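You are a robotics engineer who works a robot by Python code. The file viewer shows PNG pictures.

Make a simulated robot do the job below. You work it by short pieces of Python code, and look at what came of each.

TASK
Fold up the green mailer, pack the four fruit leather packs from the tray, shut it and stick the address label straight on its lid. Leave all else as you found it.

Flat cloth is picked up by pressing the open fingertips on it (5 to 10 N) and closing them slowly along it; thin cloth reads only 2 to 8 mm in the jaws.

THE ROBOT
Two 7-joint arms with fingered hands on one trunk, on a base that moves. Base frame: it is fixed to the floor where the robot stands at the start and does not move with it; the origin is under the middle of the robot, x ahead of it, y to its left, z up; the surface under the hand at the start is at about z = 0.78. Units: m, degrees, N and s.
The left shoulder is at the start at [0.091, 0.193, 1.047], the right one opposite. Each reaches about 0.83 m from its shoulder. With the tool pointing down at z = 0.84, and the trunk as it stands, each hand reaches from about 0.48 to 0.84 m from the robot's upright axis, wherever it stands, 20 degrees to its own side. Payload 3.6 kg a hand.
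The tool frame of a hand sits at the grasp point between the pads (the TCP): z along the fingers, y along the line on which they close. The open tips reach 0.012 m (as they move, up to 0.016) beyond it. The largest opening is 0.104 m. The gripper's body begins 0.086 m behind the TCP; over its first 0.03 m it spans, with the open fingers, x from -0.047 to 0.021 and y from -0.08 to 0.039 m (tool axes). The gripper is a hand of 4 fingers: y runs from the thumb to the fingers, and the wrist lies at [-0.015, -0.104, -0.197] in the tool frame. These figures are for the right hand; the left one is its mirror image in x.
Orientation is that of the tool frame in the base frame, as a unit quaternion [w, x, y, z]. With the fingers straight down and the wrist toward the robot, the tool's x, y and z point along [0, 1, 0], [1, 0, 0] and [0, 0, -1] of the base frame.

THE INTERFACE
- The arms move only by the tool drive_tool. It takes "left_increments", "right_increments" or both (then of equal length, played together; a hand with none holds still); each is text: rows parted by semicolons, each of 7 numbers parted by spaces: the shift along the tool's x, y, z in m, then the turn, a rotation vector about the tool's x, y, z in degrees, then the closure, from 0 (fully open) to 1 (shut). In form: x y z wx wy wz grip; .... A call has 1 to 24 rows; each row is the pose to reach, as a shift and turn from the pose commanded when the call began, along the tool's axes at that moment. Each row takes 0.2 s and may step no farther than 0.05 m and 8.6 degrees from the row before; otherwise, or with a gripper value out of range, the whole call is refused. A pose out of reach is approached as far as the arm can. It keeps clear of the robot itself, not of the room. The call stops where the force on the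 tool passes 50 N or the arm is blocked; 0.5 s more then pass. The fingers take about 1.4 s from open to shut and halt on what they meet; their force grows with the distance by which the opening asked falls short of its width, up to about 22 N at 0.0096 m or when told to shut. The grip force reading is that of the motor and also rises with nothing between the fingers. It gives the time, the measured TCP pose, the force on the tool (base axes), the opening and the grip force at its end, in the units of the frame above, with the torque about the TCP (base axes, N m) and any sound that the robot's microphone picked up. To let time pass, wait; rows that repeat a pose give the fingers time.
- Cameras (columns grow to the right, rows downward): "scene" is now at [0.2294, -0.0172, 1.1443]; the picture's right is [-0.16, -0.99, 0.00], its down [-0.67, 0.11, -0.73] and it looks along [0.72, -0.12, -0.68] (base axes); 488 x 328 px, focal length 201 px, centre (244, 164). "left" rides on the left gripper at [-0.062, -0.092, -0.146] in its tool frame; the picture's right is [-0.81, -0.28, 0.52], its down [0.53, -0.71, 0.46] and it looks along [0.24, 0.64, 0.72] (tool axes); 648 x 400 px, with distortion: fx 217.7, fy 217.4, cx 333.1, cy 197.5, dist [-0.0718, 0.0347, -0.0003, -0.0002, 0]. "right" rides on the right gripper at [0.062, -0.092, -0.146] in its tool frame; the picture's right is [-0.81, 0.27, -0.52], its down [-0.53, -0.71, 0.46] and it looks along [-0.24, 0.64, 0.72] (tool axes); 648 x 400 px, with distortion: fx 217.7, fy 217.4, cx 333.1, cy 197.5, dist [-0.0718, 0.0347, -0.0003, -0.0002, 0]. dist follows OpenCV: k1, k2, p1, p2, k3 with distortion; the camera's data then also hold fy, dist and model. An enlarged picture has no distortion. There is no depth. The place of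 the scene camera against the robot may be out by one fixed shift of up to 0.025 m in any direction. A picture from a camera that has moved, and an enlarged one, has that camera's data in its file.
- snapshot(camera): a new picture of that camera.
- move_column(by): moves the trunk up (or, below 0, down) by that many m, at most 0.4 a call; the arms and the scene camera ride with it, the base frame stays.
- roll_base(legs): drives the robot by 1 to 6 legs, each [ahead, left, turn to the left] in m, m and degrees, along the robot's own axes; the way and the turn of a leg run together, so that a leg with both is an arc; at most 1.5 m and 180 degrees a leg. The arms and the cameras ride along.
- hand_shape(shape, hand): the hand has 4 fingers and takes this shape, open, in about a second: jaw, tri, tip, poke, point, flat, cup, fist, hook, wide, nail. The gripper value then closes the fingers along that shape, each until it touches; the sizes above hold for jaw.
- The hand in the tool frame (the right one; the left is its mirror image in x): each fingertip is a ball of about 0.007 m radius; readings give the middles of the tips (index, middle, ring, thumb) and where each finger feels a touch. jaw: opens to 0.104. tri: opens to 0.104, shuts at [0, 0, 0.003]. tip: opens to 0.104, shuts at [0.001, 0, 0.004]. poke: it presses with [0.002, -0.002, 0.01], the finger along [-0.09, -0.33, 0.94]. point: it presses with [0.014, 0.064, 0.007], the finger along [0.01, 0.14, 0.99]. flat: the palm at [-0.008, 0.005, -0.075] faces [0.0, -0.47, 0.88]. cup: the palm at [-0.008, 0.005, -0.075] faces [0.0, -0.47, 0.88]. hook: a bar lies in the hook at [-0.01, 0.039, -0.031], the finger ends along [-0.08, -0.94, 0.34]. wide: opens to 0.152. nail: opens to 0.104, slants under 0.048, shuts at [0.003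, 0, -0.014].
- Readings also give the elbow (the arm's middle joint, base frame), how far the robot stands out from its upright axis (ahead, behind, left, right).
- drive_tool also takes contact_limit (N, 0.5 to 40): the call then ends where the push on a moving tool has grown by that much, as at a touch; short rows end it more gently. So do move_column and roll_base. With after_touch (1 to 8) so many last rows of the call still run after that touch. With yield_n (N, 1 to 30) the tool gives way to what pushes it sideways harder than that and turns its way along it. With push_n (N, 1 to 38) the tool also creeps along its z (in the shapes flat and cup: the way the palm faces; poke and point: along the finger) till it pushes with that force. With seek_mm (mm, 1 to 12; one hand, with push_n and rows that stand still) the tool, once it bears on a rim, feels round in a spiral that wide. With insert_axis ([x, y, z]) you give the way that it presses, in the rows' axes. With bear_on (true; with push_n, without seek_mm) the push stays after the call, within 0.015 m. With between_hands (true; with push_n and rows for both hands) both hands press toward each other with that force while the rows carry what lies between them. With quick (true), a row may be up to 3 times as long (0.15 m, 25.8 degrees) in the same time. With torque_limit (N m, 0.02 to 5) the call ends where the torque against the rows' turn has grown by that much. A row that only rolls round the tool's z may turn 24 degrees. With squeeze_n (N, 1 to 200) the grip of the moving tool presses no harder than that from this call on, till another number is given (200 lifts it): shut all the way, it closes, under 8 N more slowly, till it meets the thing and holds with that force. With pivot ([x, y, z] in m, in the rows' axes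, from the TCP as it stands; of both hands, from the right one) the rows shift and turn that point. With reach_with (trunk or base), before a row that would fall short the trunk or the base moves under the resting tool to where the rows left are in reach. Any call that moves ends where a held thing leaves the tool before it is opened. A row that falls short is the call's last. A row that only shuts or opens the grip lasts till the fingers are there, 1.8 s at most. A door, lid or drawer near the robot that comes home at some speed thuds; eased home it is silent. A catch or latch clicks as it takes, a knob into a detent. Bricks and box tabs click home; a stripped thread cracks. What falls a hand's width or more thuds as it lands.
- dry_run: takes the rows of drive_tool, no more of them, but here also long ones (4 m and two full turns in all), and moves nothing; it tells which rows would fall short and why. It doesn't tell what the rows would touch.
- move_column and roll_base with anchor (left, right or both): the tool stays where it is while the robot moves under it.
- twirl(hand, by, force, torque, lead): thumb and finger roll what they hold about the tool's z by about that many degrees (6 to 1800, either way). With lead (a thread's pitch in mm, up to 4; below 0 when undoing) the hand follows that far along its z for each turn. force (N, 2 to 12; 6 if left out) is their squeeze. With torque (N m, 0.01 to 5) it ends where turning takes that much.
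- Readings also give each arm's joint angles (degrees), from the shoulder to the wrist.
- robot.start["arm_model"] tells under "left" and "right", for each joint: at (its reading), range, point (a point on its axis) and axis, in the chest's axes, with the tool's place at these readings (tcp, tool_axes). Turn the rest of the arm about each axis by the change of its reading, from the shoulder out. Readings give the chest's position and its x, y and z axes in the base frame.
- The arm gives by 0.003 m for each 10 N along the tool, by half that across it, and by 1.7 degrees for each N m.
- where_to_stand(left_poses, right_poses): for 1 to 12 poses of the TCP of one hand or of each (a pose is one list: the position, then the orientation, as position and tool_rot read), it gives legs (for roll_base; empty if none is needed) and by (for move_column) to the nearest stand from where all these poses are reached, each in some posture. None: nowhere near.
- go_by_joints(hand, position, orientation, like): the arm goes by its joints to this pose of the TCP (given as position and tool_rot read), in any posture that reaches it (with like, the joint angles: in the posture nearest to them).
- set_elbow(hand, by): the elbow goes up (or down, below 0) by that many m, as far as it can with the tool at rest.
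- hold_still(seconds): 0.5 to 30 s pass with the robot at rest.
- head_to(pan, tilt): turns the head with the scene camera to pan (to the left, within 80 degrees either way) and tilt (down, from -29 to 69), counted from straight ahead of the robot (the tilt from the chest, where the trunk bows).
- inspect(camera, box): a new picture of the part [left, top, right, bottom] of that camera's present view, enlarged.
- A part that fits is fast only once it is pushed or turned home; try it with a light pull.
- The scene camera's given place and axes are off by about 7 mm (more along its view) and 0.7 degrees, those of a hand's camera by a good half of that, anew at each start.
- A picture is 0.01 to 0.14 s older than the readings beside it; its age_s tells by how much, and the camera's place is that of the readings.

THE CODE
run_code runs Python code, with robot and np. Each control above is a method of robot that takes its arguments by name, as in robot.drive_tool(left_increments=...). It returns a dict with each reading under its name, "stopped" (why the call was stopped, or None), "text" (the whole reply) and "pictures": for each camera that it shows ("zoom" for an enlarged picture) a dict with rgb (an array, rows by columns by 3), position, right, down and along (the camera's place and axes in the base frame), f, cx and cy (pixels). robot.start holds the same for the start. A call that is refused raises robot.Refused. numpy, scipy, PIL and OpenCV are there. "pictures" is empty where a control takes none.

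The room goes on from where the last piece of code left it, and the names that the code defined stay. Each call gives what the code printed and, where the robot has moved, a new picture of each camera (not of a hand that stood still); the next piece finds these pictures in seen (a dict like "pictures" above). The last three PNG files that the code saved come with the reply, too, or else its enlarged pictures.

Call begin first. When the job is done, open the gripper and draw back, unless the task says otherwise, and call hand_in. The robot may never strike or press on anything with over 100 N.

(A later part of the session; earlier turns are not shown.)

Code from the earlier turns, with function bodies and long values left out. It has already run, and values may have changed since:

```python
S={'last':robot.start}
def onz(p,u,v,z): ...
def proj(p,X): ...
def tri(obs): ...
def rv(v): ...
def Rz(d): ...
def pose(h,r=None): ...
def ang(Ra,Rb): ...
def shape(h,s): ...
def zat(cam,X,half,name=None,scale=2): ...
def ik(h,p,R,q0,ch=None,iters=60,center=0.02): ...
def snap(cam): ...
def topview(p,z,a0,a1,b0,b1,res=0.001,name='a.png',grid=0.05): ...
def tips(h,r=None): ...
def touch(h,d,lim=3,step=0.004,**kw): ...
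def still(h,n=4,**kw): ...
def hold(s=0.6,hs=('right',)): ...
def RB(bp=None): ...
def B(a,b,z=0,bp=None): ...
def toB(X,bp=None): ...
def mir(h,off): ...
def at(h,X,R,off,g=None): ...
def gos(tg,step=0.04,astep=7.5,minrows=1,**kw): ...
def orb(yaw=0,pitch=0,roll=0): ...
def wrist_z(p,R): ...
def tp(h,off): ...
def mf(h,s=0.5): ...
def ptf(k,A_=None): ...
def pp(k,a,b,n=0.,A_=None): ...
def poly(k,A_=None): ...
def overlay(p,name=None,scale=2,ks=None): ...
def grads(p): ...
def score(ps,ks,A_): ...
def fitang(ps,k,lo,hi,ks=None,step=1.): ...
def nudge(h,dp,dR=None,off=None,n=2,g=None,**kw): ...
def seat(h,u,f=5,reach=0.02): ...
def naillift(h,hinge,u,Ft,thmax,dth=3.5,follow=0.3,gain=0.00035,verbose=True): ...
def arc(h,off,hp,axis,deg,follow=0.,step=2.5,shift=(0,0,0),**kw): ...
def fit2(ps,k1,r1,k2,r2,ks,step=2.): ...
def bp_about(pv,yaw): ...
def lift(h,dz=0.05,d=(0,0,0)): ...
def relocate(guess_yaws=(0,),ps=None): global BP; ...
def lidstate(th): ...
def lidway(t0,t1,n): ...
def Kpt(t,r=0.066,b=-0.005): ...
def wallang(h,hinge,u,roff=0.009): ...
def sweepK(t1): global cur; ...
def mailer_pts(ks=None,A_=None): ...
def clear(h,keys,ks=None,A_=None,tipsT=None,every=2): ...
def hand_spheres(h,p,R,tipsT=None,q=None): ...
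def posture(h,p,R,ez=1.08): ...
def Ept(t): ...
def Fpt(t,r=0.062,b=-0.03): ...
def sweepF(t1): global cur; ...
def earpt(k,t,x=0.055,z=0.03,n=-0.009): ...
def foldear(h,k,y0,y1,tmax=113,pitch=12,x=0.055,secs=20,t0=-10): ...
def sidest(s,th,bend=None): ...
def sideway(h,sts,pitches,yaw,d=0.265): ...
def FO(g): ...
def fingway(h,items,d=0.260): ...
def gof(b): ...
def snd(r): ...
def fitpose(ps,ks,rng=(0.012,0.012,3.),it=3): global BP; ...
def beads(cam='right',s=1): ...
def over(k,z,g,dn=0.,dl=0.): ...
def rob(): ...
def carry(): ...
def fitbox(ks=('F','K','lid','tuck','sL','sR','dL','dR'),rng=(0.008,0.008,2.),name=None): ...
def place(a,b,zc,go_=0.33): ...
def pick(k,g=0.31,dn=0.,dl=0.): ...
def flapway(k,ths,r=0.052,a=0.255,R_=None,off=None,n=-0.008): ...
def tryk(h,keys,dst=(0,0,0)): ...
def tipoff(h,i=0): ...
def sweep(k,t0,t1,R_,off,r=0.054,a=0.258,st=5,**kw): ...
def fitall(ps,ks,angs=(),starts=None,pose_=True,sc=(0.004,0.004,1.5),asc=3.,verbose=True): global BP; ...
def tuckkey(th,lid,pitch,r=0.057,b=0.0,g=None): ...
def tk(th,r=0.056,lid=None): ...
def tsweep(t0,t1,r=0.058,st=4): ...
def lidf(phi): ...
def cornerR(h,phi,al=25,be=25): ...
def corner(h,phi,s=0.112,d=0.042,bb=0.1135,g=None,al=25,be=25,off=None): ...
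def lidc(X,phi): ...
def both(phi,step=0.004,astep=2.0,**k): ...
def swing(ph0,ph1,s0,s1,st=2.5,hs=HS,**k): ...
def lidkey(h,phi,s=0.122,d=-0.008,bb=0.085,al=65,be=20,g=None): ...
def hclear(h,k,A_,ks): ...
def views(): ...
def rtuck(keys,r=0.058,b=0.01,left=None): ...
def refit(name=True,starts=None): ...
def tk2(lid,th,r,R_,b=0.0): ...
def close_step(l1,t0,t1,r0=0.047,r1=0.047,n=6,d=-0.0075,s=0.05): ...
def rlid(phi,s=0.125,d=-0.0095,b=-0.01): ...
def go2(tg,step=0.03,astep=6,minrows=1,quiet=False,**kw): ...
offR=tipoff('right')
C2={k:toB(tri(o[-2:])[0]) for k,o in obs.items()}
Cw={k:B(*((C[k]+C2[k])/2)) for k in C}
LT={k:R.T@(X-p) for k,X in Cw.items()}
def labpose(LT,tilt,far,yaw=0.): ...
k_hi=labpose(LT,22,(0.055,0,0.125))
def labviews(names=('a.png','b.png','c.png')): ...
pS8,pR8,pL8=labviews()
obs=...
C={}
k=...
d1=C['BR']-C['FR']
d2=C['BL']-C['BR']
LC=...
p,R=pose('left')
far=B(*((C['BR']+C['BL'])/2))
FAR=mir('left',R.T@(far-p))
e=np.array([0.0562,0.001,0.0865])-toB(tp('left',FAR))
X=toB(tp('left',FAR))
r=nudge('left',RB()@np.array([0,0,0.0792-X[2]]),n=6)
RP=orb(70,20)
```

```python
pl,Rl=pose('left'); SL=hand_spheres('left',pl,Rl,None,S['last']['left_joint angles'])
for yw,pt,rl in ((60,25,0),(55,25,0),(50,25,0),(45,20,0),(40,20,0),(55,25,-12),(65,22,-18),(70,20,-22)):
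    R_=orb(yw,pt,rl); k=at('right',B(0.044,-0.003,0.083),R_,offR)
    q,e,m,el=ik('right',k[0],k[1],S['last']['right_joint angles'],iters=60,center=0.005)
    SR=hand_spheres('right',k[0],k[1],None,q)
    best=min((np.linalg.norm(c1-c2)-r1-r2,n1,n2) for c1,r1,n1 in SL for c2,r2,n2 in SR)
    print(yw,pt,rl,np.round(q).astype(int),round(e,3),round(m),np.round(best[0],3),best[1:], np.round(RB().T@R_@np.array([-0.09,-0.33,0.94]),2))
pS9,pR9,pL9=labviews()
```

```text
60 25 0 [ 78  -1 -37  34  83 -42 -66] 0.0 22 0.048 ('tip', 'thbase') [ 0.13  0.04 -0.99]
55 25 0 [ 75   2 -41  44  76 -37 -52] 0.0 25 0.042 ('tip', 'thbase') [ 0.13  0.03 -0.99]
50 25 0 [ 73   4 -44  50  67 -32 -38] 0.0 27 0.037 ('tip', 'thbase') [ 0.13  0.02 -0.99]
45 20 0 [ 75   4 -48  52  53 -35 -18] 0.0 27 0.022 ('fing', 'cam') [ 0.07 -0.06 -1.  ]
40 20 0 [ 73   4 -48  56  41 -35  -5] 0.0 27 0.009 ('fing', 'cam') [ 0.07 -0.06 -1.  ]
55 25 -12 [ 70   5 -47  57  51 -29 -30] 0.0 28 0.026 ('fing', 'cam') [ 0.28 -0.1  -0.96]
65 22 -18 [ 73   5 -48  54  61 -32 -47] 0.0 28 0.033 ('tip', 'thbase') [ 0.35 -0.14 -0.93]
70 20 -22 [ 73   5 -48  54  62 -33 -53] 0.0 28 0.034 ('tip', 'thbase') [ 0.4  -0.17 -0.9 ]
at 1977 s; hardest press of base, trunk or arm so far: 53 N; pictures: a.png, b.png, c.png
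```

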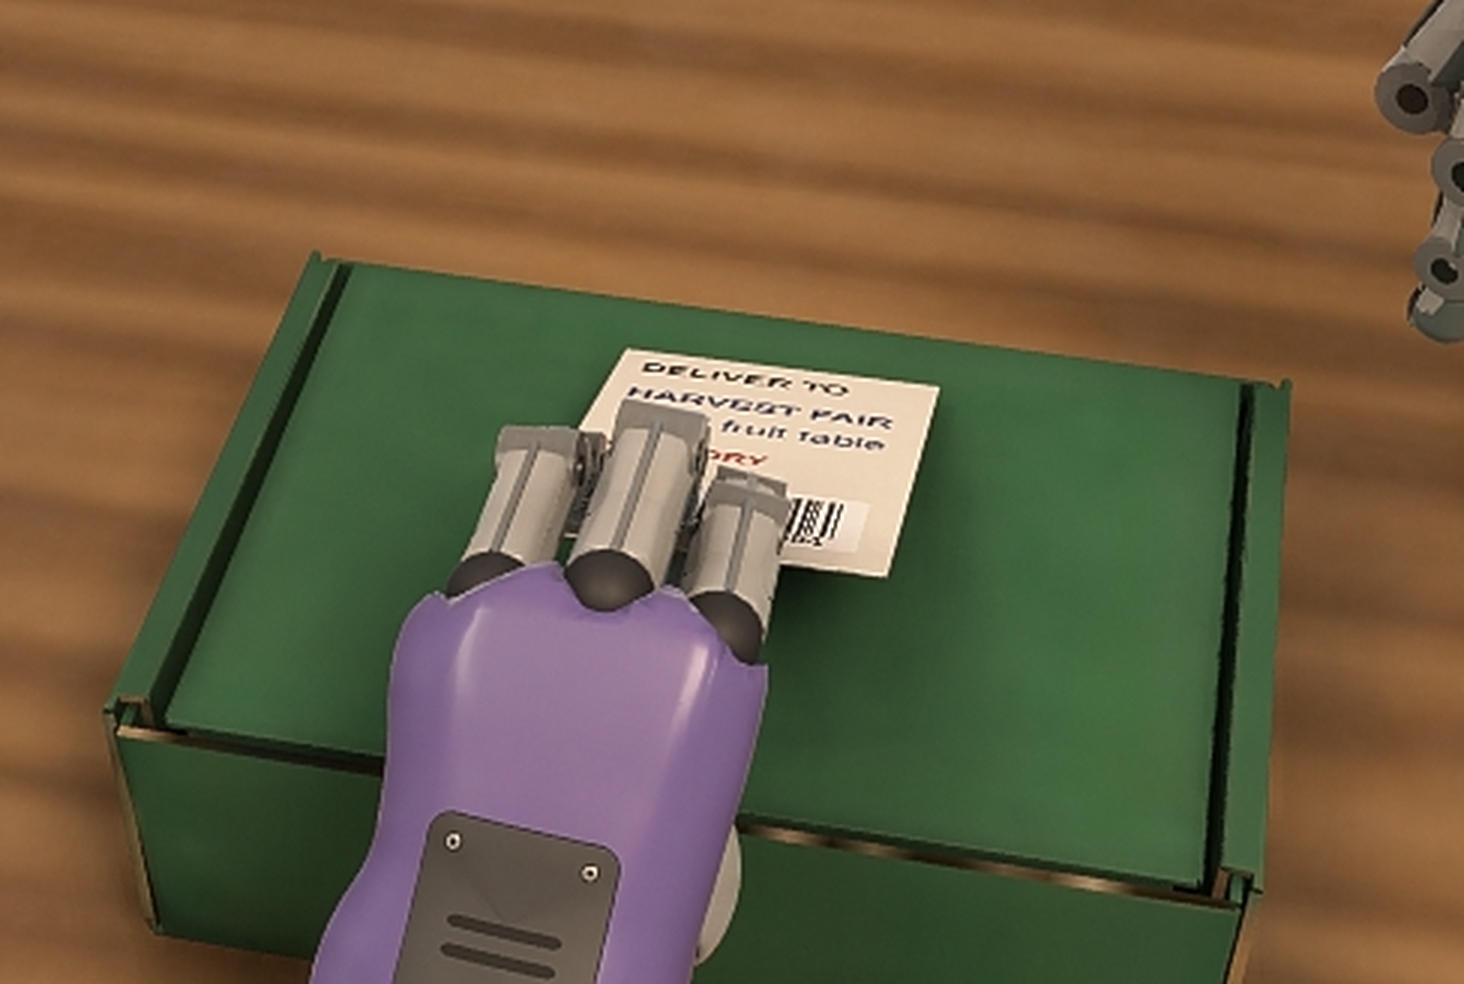

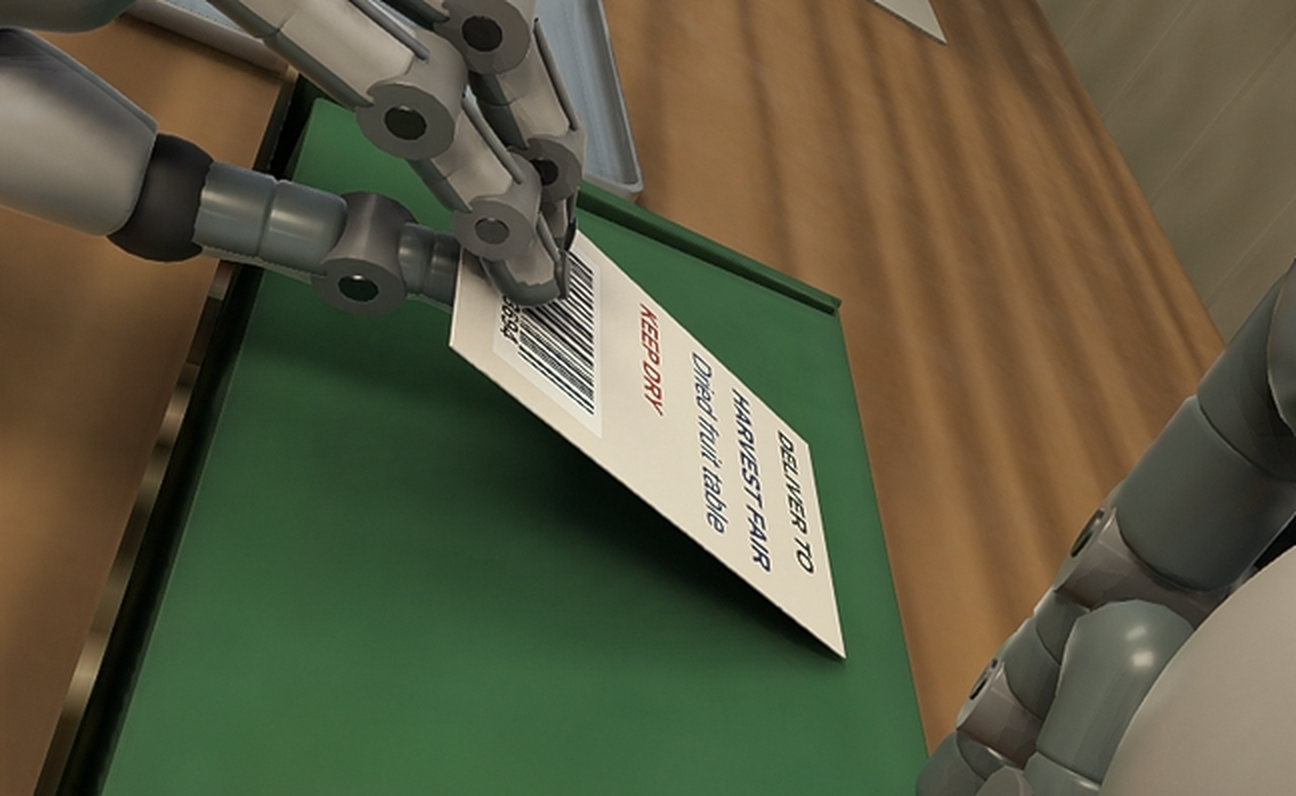

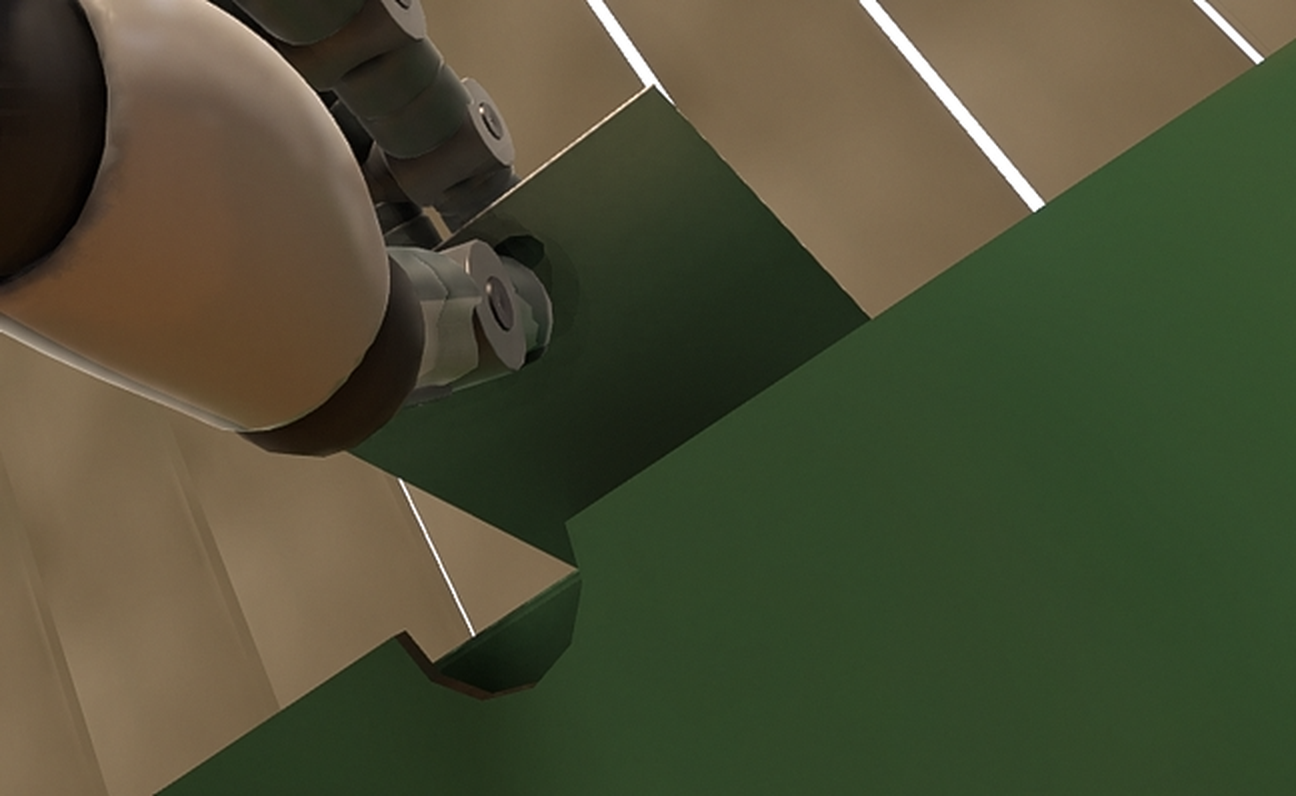

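```python
a_,b_=[toB(onz(pS9,u/3,v/3,0.8605)) for u,v in ((627,349),(940,387))]; print(a_,b_,np.degrees(np.arctan2(-(a_-b_)[0],(a_-b_)[1])))
RP=orb(55,25)
gos({'right':[at('right',B(0.035,-0.06,0.14),RP,offR),at('right',B(0.046,0.0,0.115),RP,offR),at('right',B(0.046,0.0,0.1),RP,offR)]},step=0.015)
print(np.round(toB(tips('right')[0]),4),np.round(toB(tp('left',FAR)),4))
r=touch('right',[0,0,-0.016],lim=3,step=0.0015); snd(r)
print(np.round(toB(tips('right')[0]),4),mf('right'),mf('left'))
pS10=zat('scene',B(0,0,0.09),52,'a.png',3); pR10=zat('right',B(0.0,0,0.09),130,'b.png',2); pL10=zat('left',B(0,0,0.1),110,'c.png',2)
```

```text
[0.0552 0.0378 0.0805] [ 0.0571 -0.0391  0.0805] 1.436070969633287
[1980.6] R T=[ 0.7223 -0.5904  0.8828] F=[ 0.6  0.6 -0.5] gap=0.0 J=[75, 2, -38, 46, 71, -39, -49] ez=1.04
[ 0.0414 -0.0035  0.1004] [0.0565 0.0008 0.0796]
[1983.2] R T=[ 0.7228 -0.5903  0.8713] F=[ 1.2 -0.1  1.8] gap=0.0 J=[75, 1, -37, 43, 73, -38, -52] ez=1.04 touch=i
   STOP stopped in row 11 (right hand): the force on the tool changed by as much as was asked; the commanded pose now 
[ 0.0421 -0.0042  0.0888] [ 0.3764 -0.0005  2.34  ] [-0.2102 -0.4088 -0.04  ]
at 1984 s; hardest press of base, trunk or arm so far: 53 N; pictures: scene, right, a.png, b.png, c.png
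```

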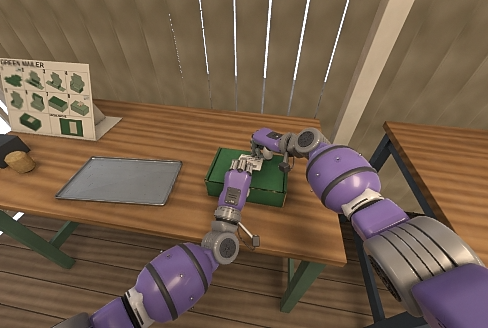

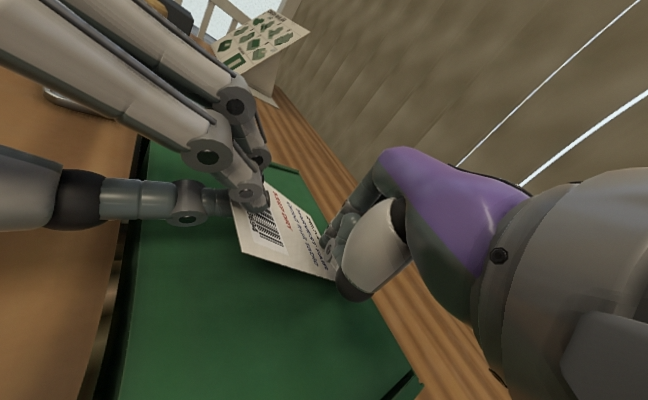

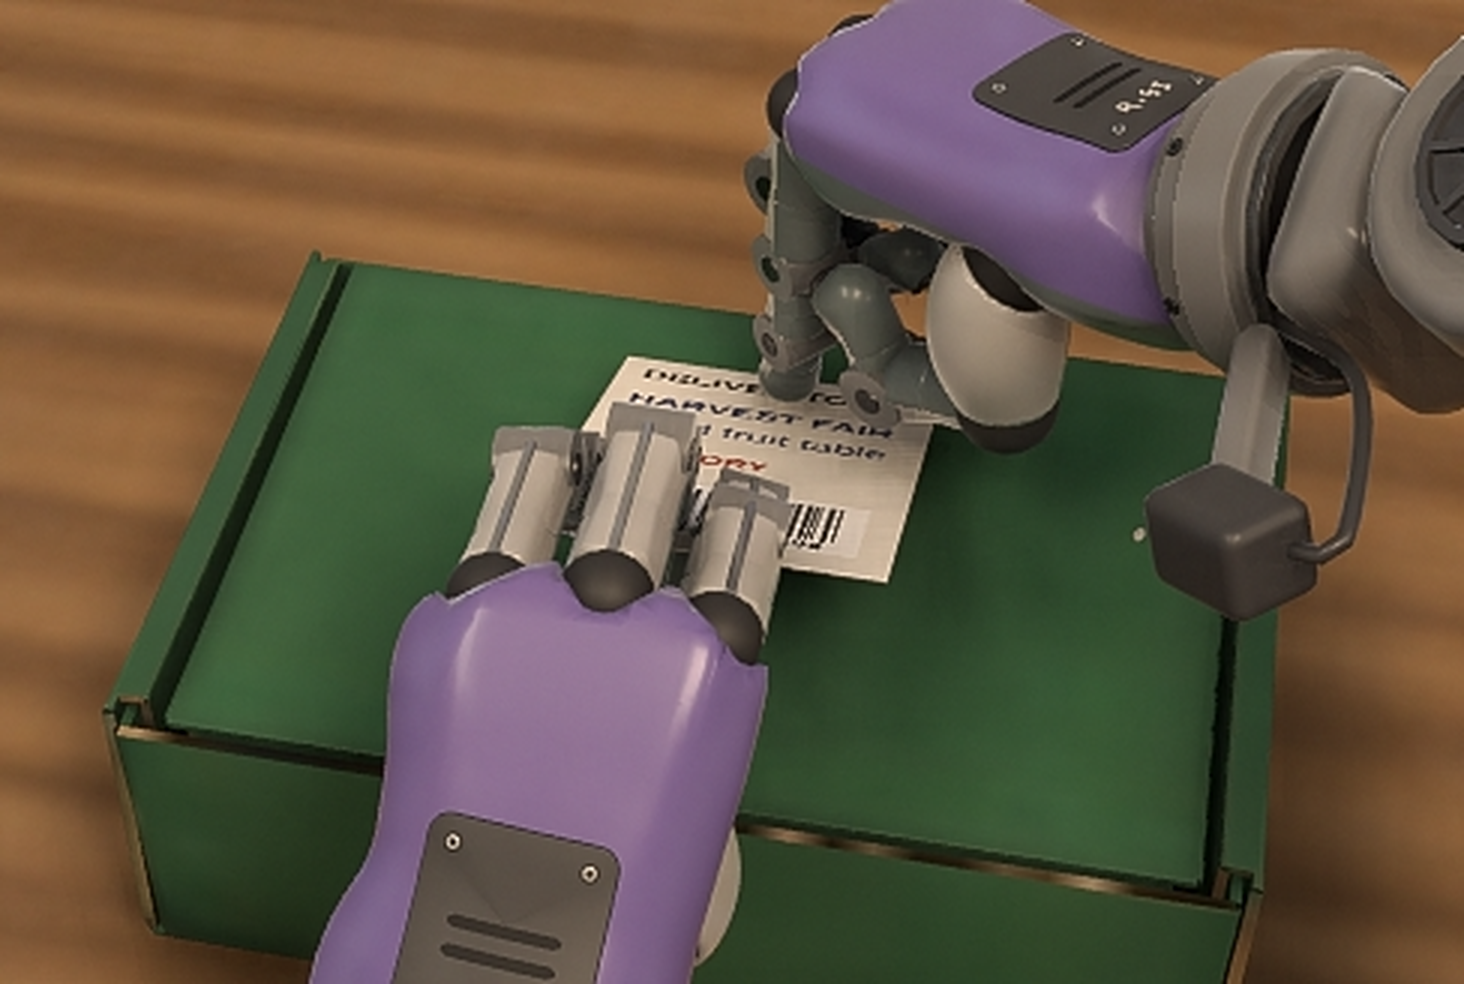

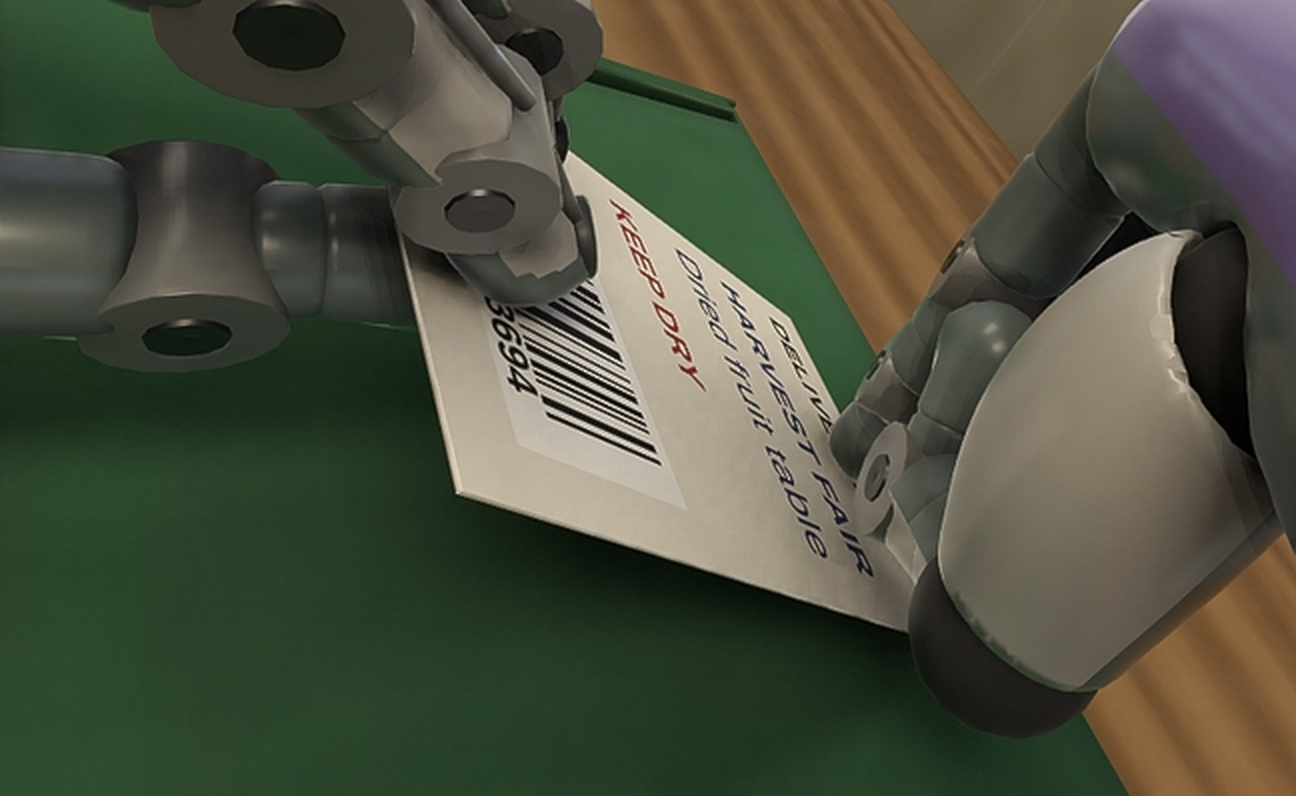

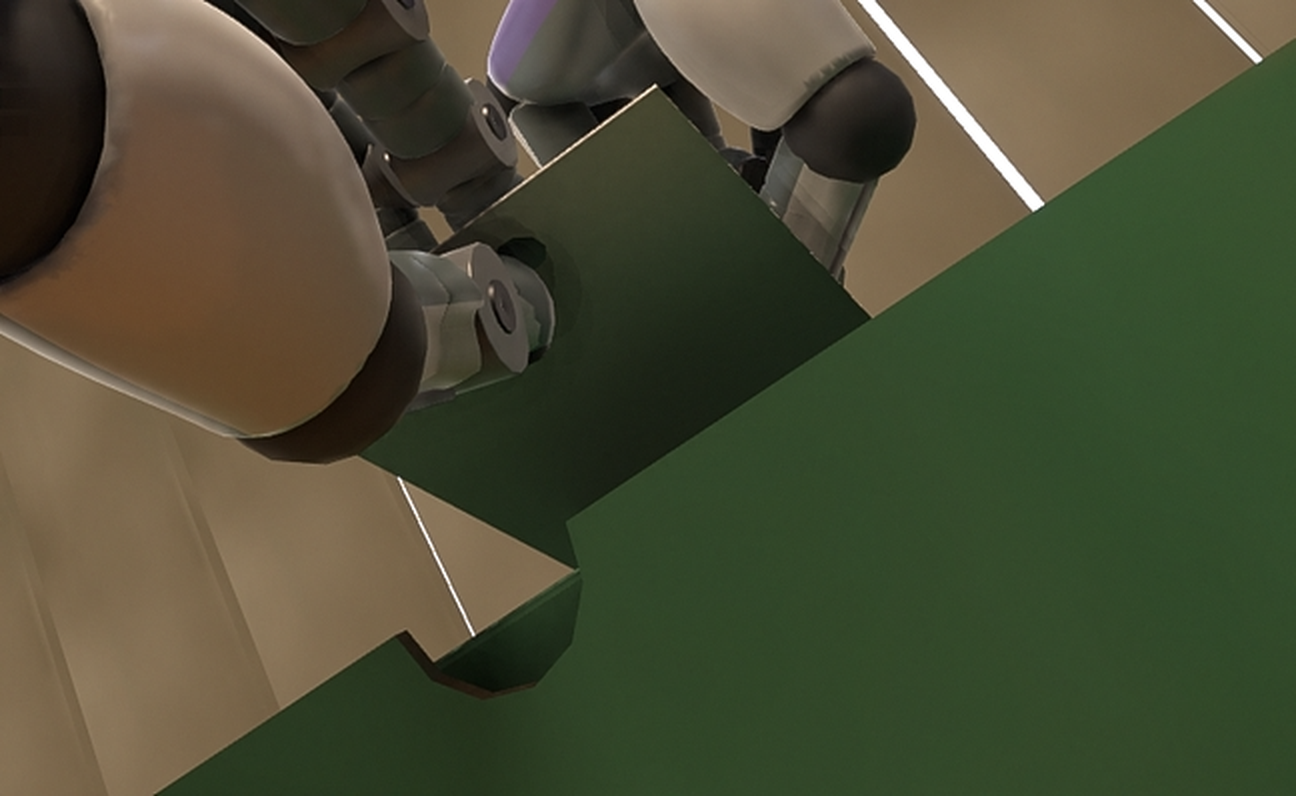

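```python
r=still('right',6,push_n=2.5,bear_on=True); snd(r); print(np.round(toB(tips('right')[0]),4))
r=go2({'left':[(None,None,0.88)]},minrows=8); print(np.round([toB(t) for t in tips('left')],4), r.get('right_still pressing with'))
pR11=zat('right',B(0.0,0,0.09),130,'a.png',2)
pS11=zat('scene',B(0,0,0.09),52,'b.png',2)
```

```text
[1986.0] R T=[ 0.7238 -0.5903  0.8721] Fm=[ 0.3 -0.4  2.1] gap=0.0 J=[75, 1, -37, 43, 73, -38, -52] ez=1.04 touch=i
    right_still pressing with: 2.5
[ 0.0434 -0.0034  0.0894]
[1988.1] L T=[ 0.6343 -0.5818  0.8989] Fm=[-0.3 -0.  -0.2] gap=0.0118 J=[36, 18, -42, 82, -115, -45, 127] ez=0.93
    right_still pressing with: 2.5
[[-0.0393 -0.0084  0.1294]
 [-0.0393  0.0084  0.1309]
 [-0.0424  0.0259  0.1307]
 [-0.0467 -0.0008  0.108 ]] 2.5
at 1988 s; hardest press of base, trunk or arm so far: 53 N; pictures: scene, left, a.png, b.png
```

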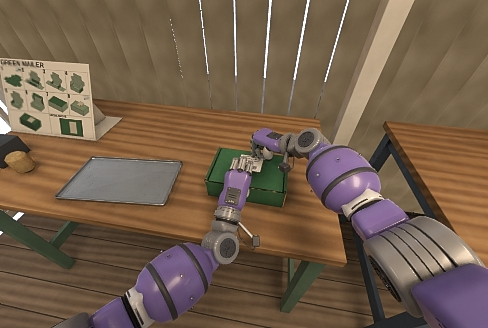

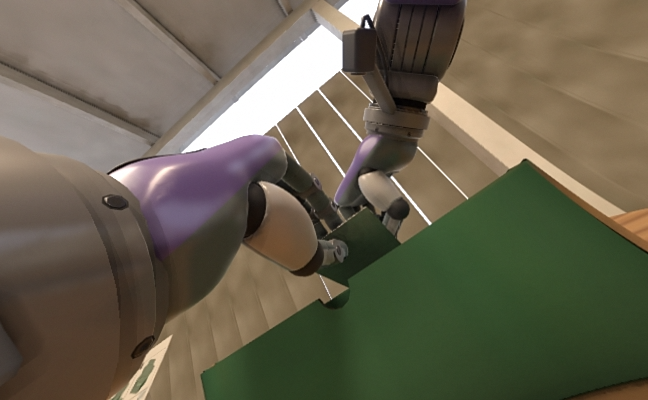

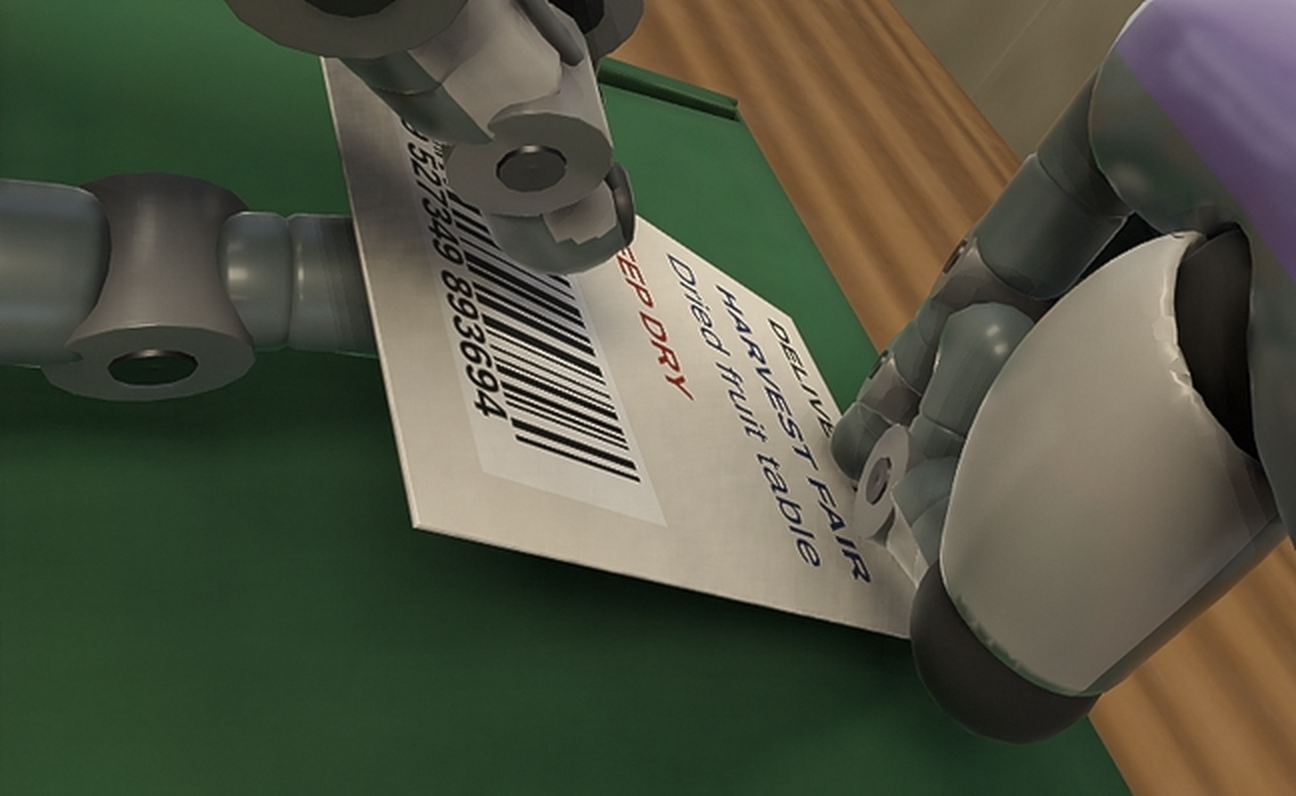

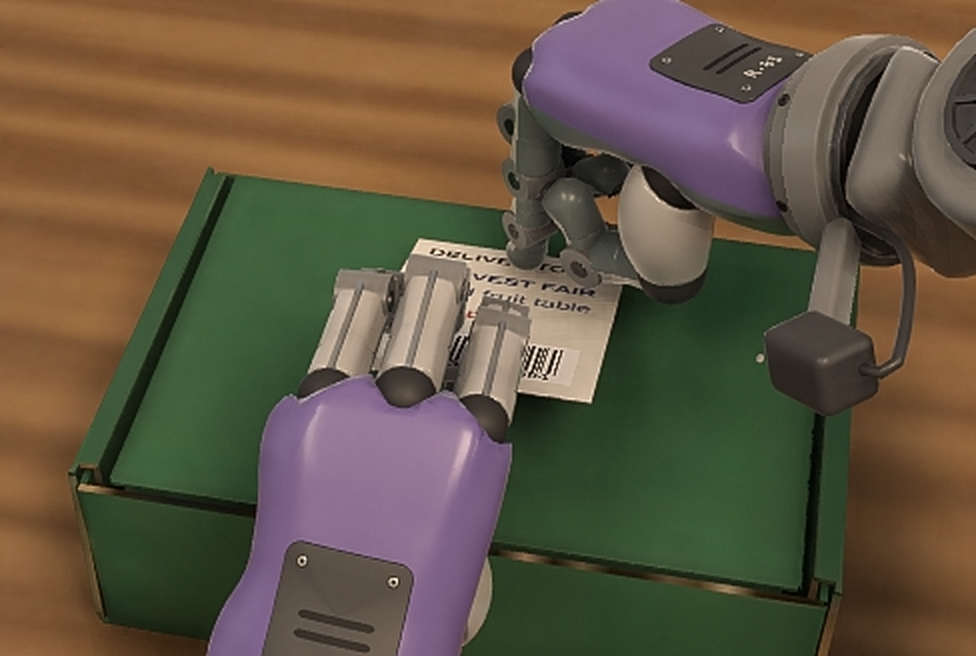

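```python
import inspect as _i
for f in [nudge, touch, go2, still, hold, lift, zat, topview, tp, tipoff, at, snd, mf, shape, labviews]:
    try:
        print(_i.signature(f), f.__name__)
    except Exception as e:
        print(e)
print(pose('left'), pose('right'))
print([np.round(toB(t),4) for t in tips('left')])
print(np.round(toB(tp('right',offR)),4))
p=snap('scene')
z=zat('scene',B(0,0,0.09),60,'z1.png',2)
```

```text
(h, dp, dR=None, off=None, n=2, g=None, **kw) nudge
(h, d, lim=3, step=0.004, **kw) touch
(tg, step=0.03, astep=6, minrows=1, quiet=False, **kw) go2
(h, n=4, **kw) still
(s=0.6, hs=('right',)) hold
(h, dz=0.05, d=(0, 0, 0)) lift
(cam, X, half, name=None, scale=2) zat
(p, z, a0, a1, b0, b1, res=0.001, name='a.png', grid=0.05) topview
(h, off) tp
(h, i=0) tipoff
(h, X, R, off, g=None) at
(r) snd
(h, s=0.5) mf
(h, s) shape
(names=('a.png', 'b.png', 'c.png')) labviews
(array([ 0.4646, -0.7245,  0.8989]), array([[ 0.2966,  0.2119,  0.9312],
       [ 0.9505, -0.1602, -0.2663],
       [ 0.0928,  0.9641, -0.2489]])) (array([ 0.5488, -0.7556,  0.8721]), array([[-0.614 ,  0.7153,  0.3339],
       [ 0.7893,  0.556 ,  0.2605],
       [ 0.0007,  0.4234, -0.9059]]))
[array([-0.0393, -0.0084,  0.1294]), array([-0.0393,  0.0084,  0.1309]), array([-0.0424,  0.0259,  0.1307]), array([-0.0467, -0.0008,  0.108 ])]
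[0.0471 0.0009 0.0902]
at 1988 s; hardest press of base, trunk or arm so far: 53 N; pictures: z1.png
```

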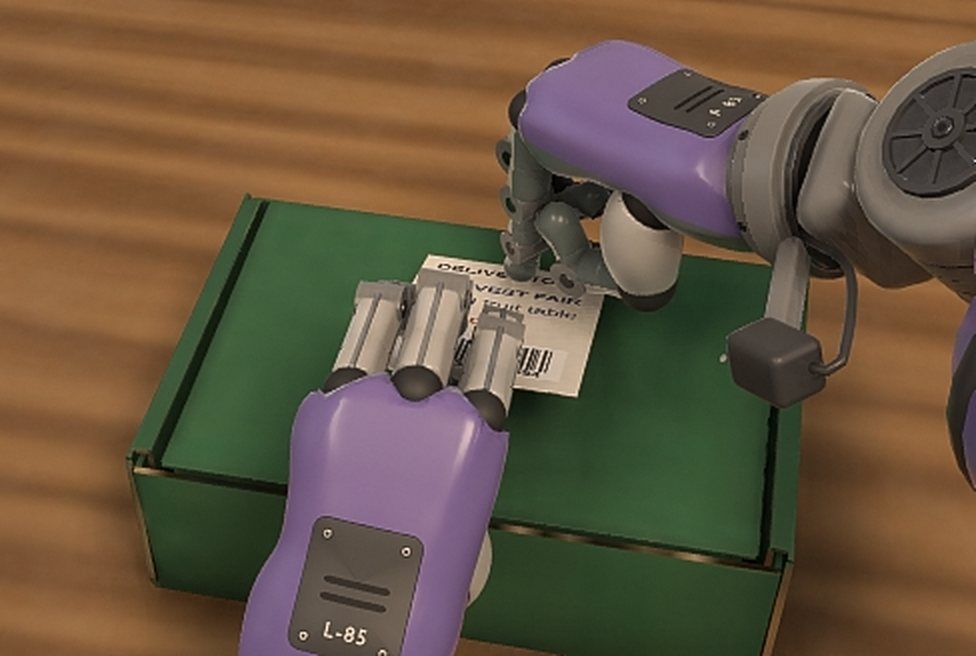

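```python
r=nudge('left',RB()@np.array([-0.02,0,0]),n=8)
print(snd(r))
print([np.round(toB(t),4) for t in tips('left')])
print(np.round(toB(tp('right',offR)),4))
z=zat('scene',B(0,0,0.09),60,'z1.png',2)
z=zat('right',B(0,0,0.09),120,'z2.png',2)
```

```text
None
[array([-0.0602, -0.0083,  0.1296]), array([-0.0598,  0.0085,  0.1318]), array([-0.063 ,  0.0254,  0.1359]), array([-0.069 ,  0.0004,  0.1054])]
[0.0468 0.0019 0.0874]
at 1990 s; hardest press of base, trunk or arm so far: 53 N; pictures: scene, left, z1.png, z2.png
```

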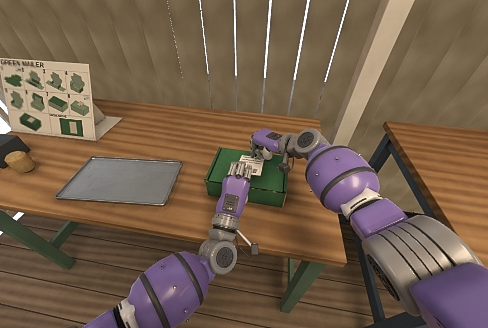

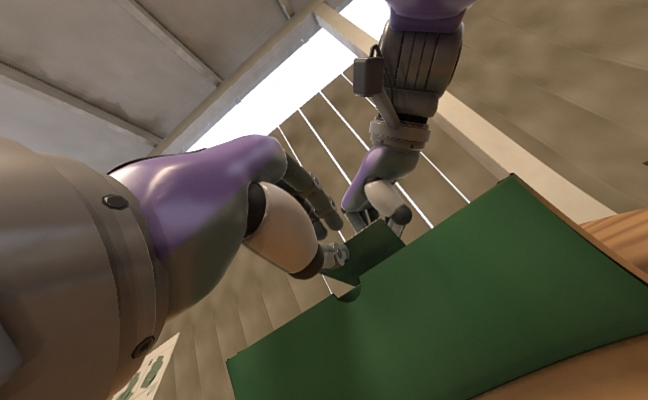

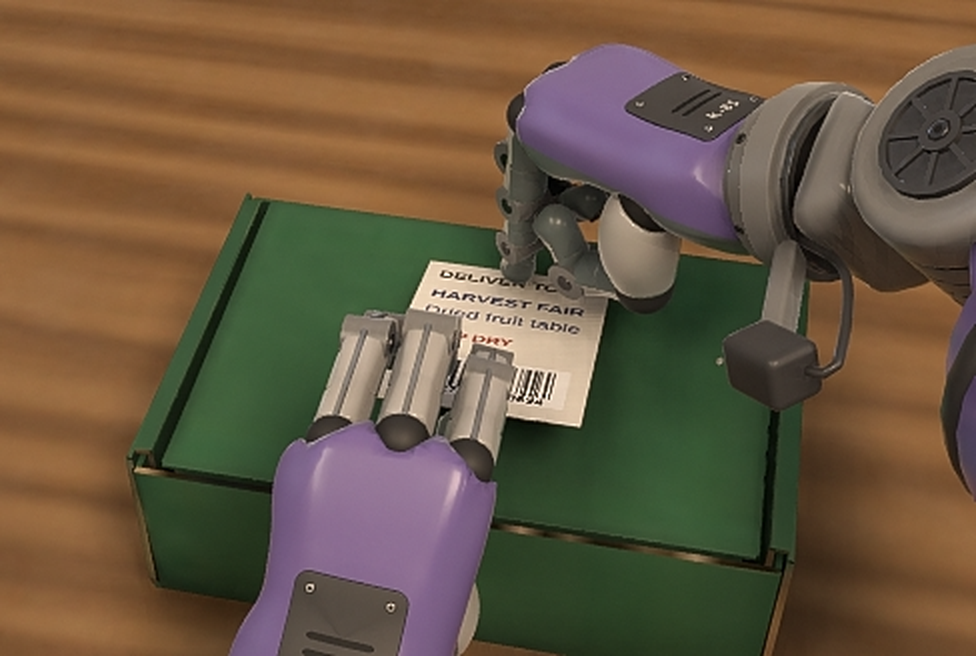

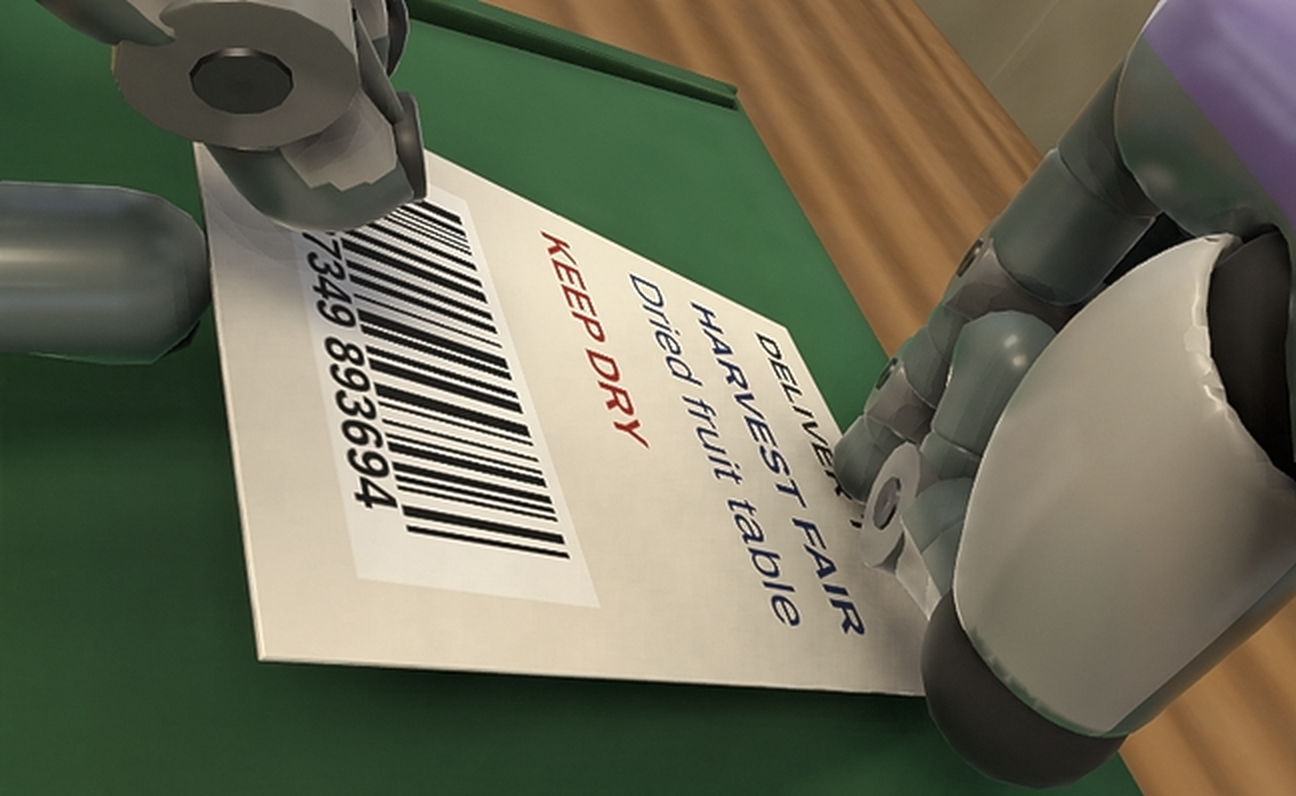

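```python
r=nudge('left',RB()@np.array([-0.012,0,0.001]),n=8)
print(snd(r))
print([np.round(toB(t),4) for t in tips('left')])
print(np.round(toB(tp('right',offR)),4))
z=zat('scene',B(0,0,0.09),60,'z1.png',2)
z=zat('right',B(0,0,0.09),120,'z2.png',2)
```

```text
None
[array([-0.0724, -0.0098,  0.1311]), array([-0.072 ,  0.007 ,  0.1333]), array([-0.0753,  0.0239,  0.1373]), array([-0.0805, -0.0014,  0.107 ])]
[ 0.0477 -0.0003  0.0857]
at 1992 s; hardest press of base, trunk or arm so far: 53 N; pictures: scene, left, z1.png, z2.png
```

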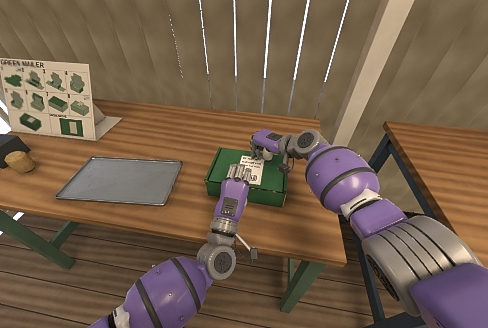

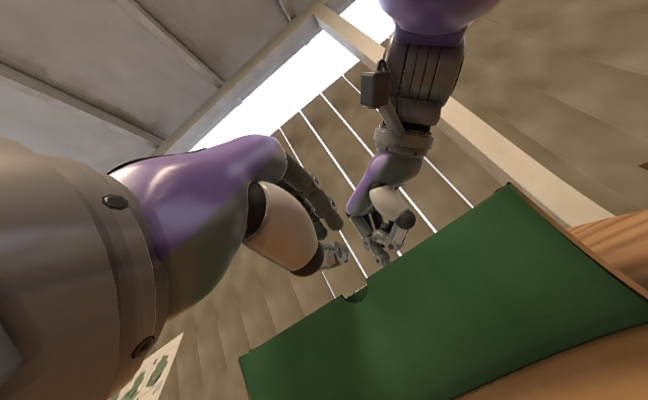

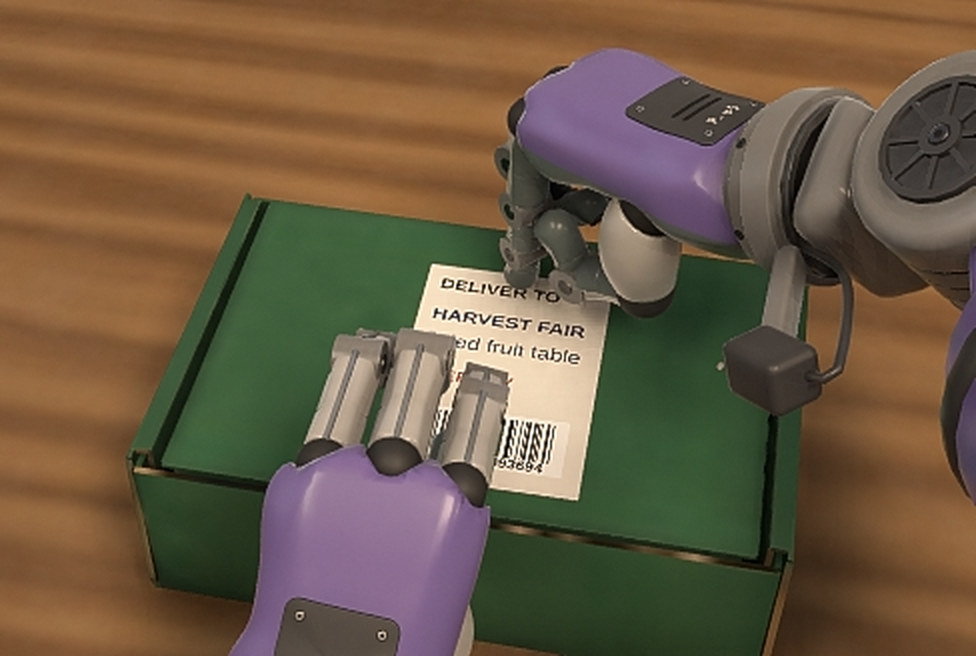

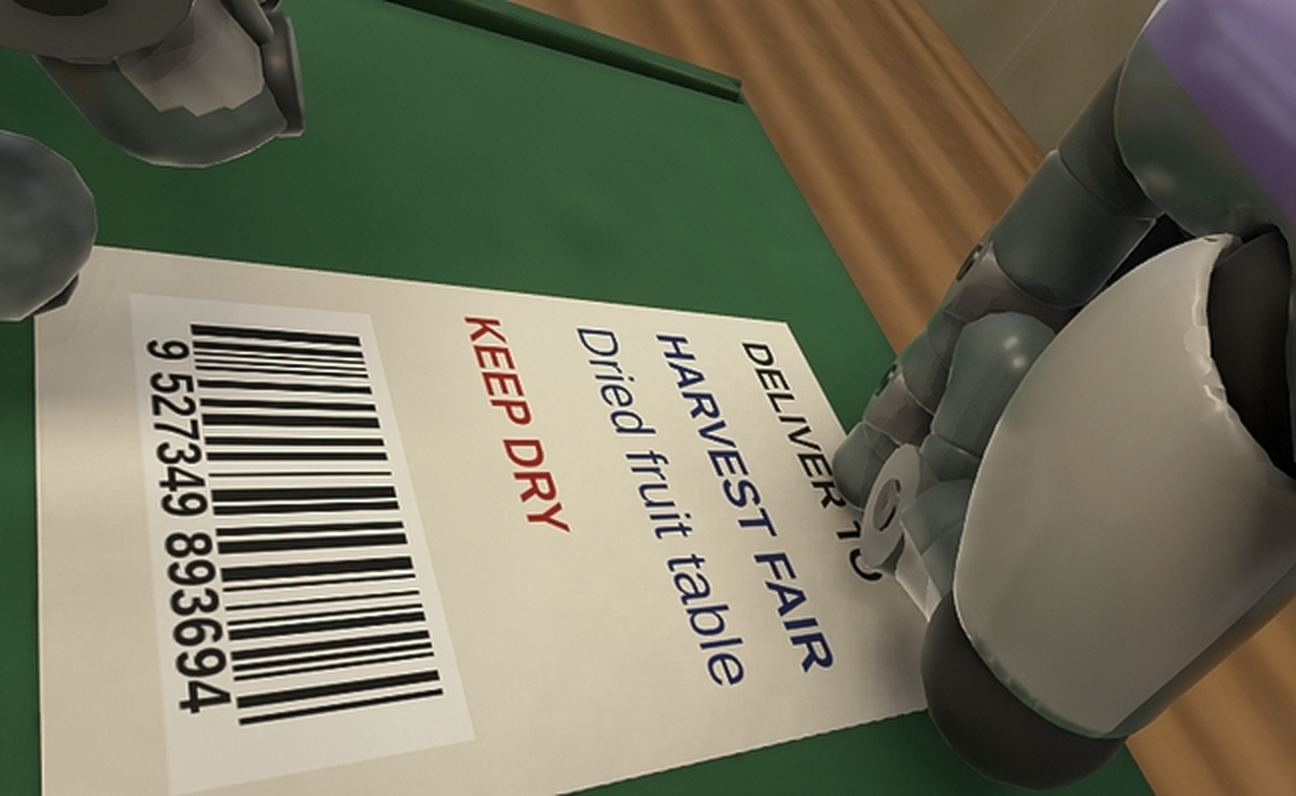

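```python
r=nudge('left',RB()@np.array([-0.005,0,0.04]),n=5)
r=nudge('left',RB()@np.array([0.0,0.10,0.06]),n=6)
print(r['stopped'], r.get('text')[:1500])
z=zat('scene',B(0,0,0.08),50,'z1.png',2)
print(type(z))
```

```text
None clock: 1995.5
left_position: [0.4567, -0.6183, 0.9991]
left_tool_rot: [0.471, 0.654, 0.444, 0.391]
left_force: [0.1, 0.4, 0.3]
left_moment: [0.02, -0.02, -0.01]
left_finger_gap: 0.0122
left_grip_force: 0.1
left_shape: jaw
left_fingertips: [[-0.0063, 0.0126, 0.0041], [0.0106, 0.0133, 0.0042], [0.0278, 0.0149, 0.0003], [-0.0003, -0.0134, 0.0024]]
left_joint angles: [23.6, 33.0, -24.7, 110.8, -96.2, -31.5, 113.7]
left_elbow: [0.0479, -0.3309, 0.9507]
right_position: [0.5492, -0.757, 0.868]
right_tool_rot: [0.095, 0.429, 0.877, 0.195]
right_force: [-0.6, 0.1, 3.2]
right_still pressing with: 2.5
right_moment: [-0.04, 0.04, 0.0]
right_finger_gap: 0.0
right_grip_force: 0.0
right_shape: poke
right_fingertips: [[0.0021, -0.0008, 0.0029], [-0.0087, -0.004, -0.0476], [-0.0246, -0.0077, -0.0554], [0.006, -0.003, -0.041]]
right_touch: [[0.0051, 0.0023, 0.0109], -, -, -]
right_joint angles: [75.0, 0.0, -36.5, 41.6, 73.5, -38.0, -54.0]
right_elbow: [0.1314, -0.9025, 1.0449]
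left joints allow a turn about the tool's z of: [280.0, -100.0]
trunk travel left (down, up): [-0.447, 0.089]
robot x, y, heading: [-0.1279, -0.6501, -15.4]
stands out: [0.722, 0.26, 0.428, 0.26]
chest position: [-0.089, -0.6614, 1.2257]
chest axes: [[0.8846, -0.2422, -0.3985], [0.2641, 0.9645, 0.0001], [0.3843, -0.1053, 0.9172]]
head pan, tilt: [10.2, 43.3]
hardest press of base, trunk or arm so far: 53 N
stops so far: 2
<class 'dict'>
at 1995 s; hardest press of base, trunk or arm so far: 53 N; pictures: scene, left, z1.png
```

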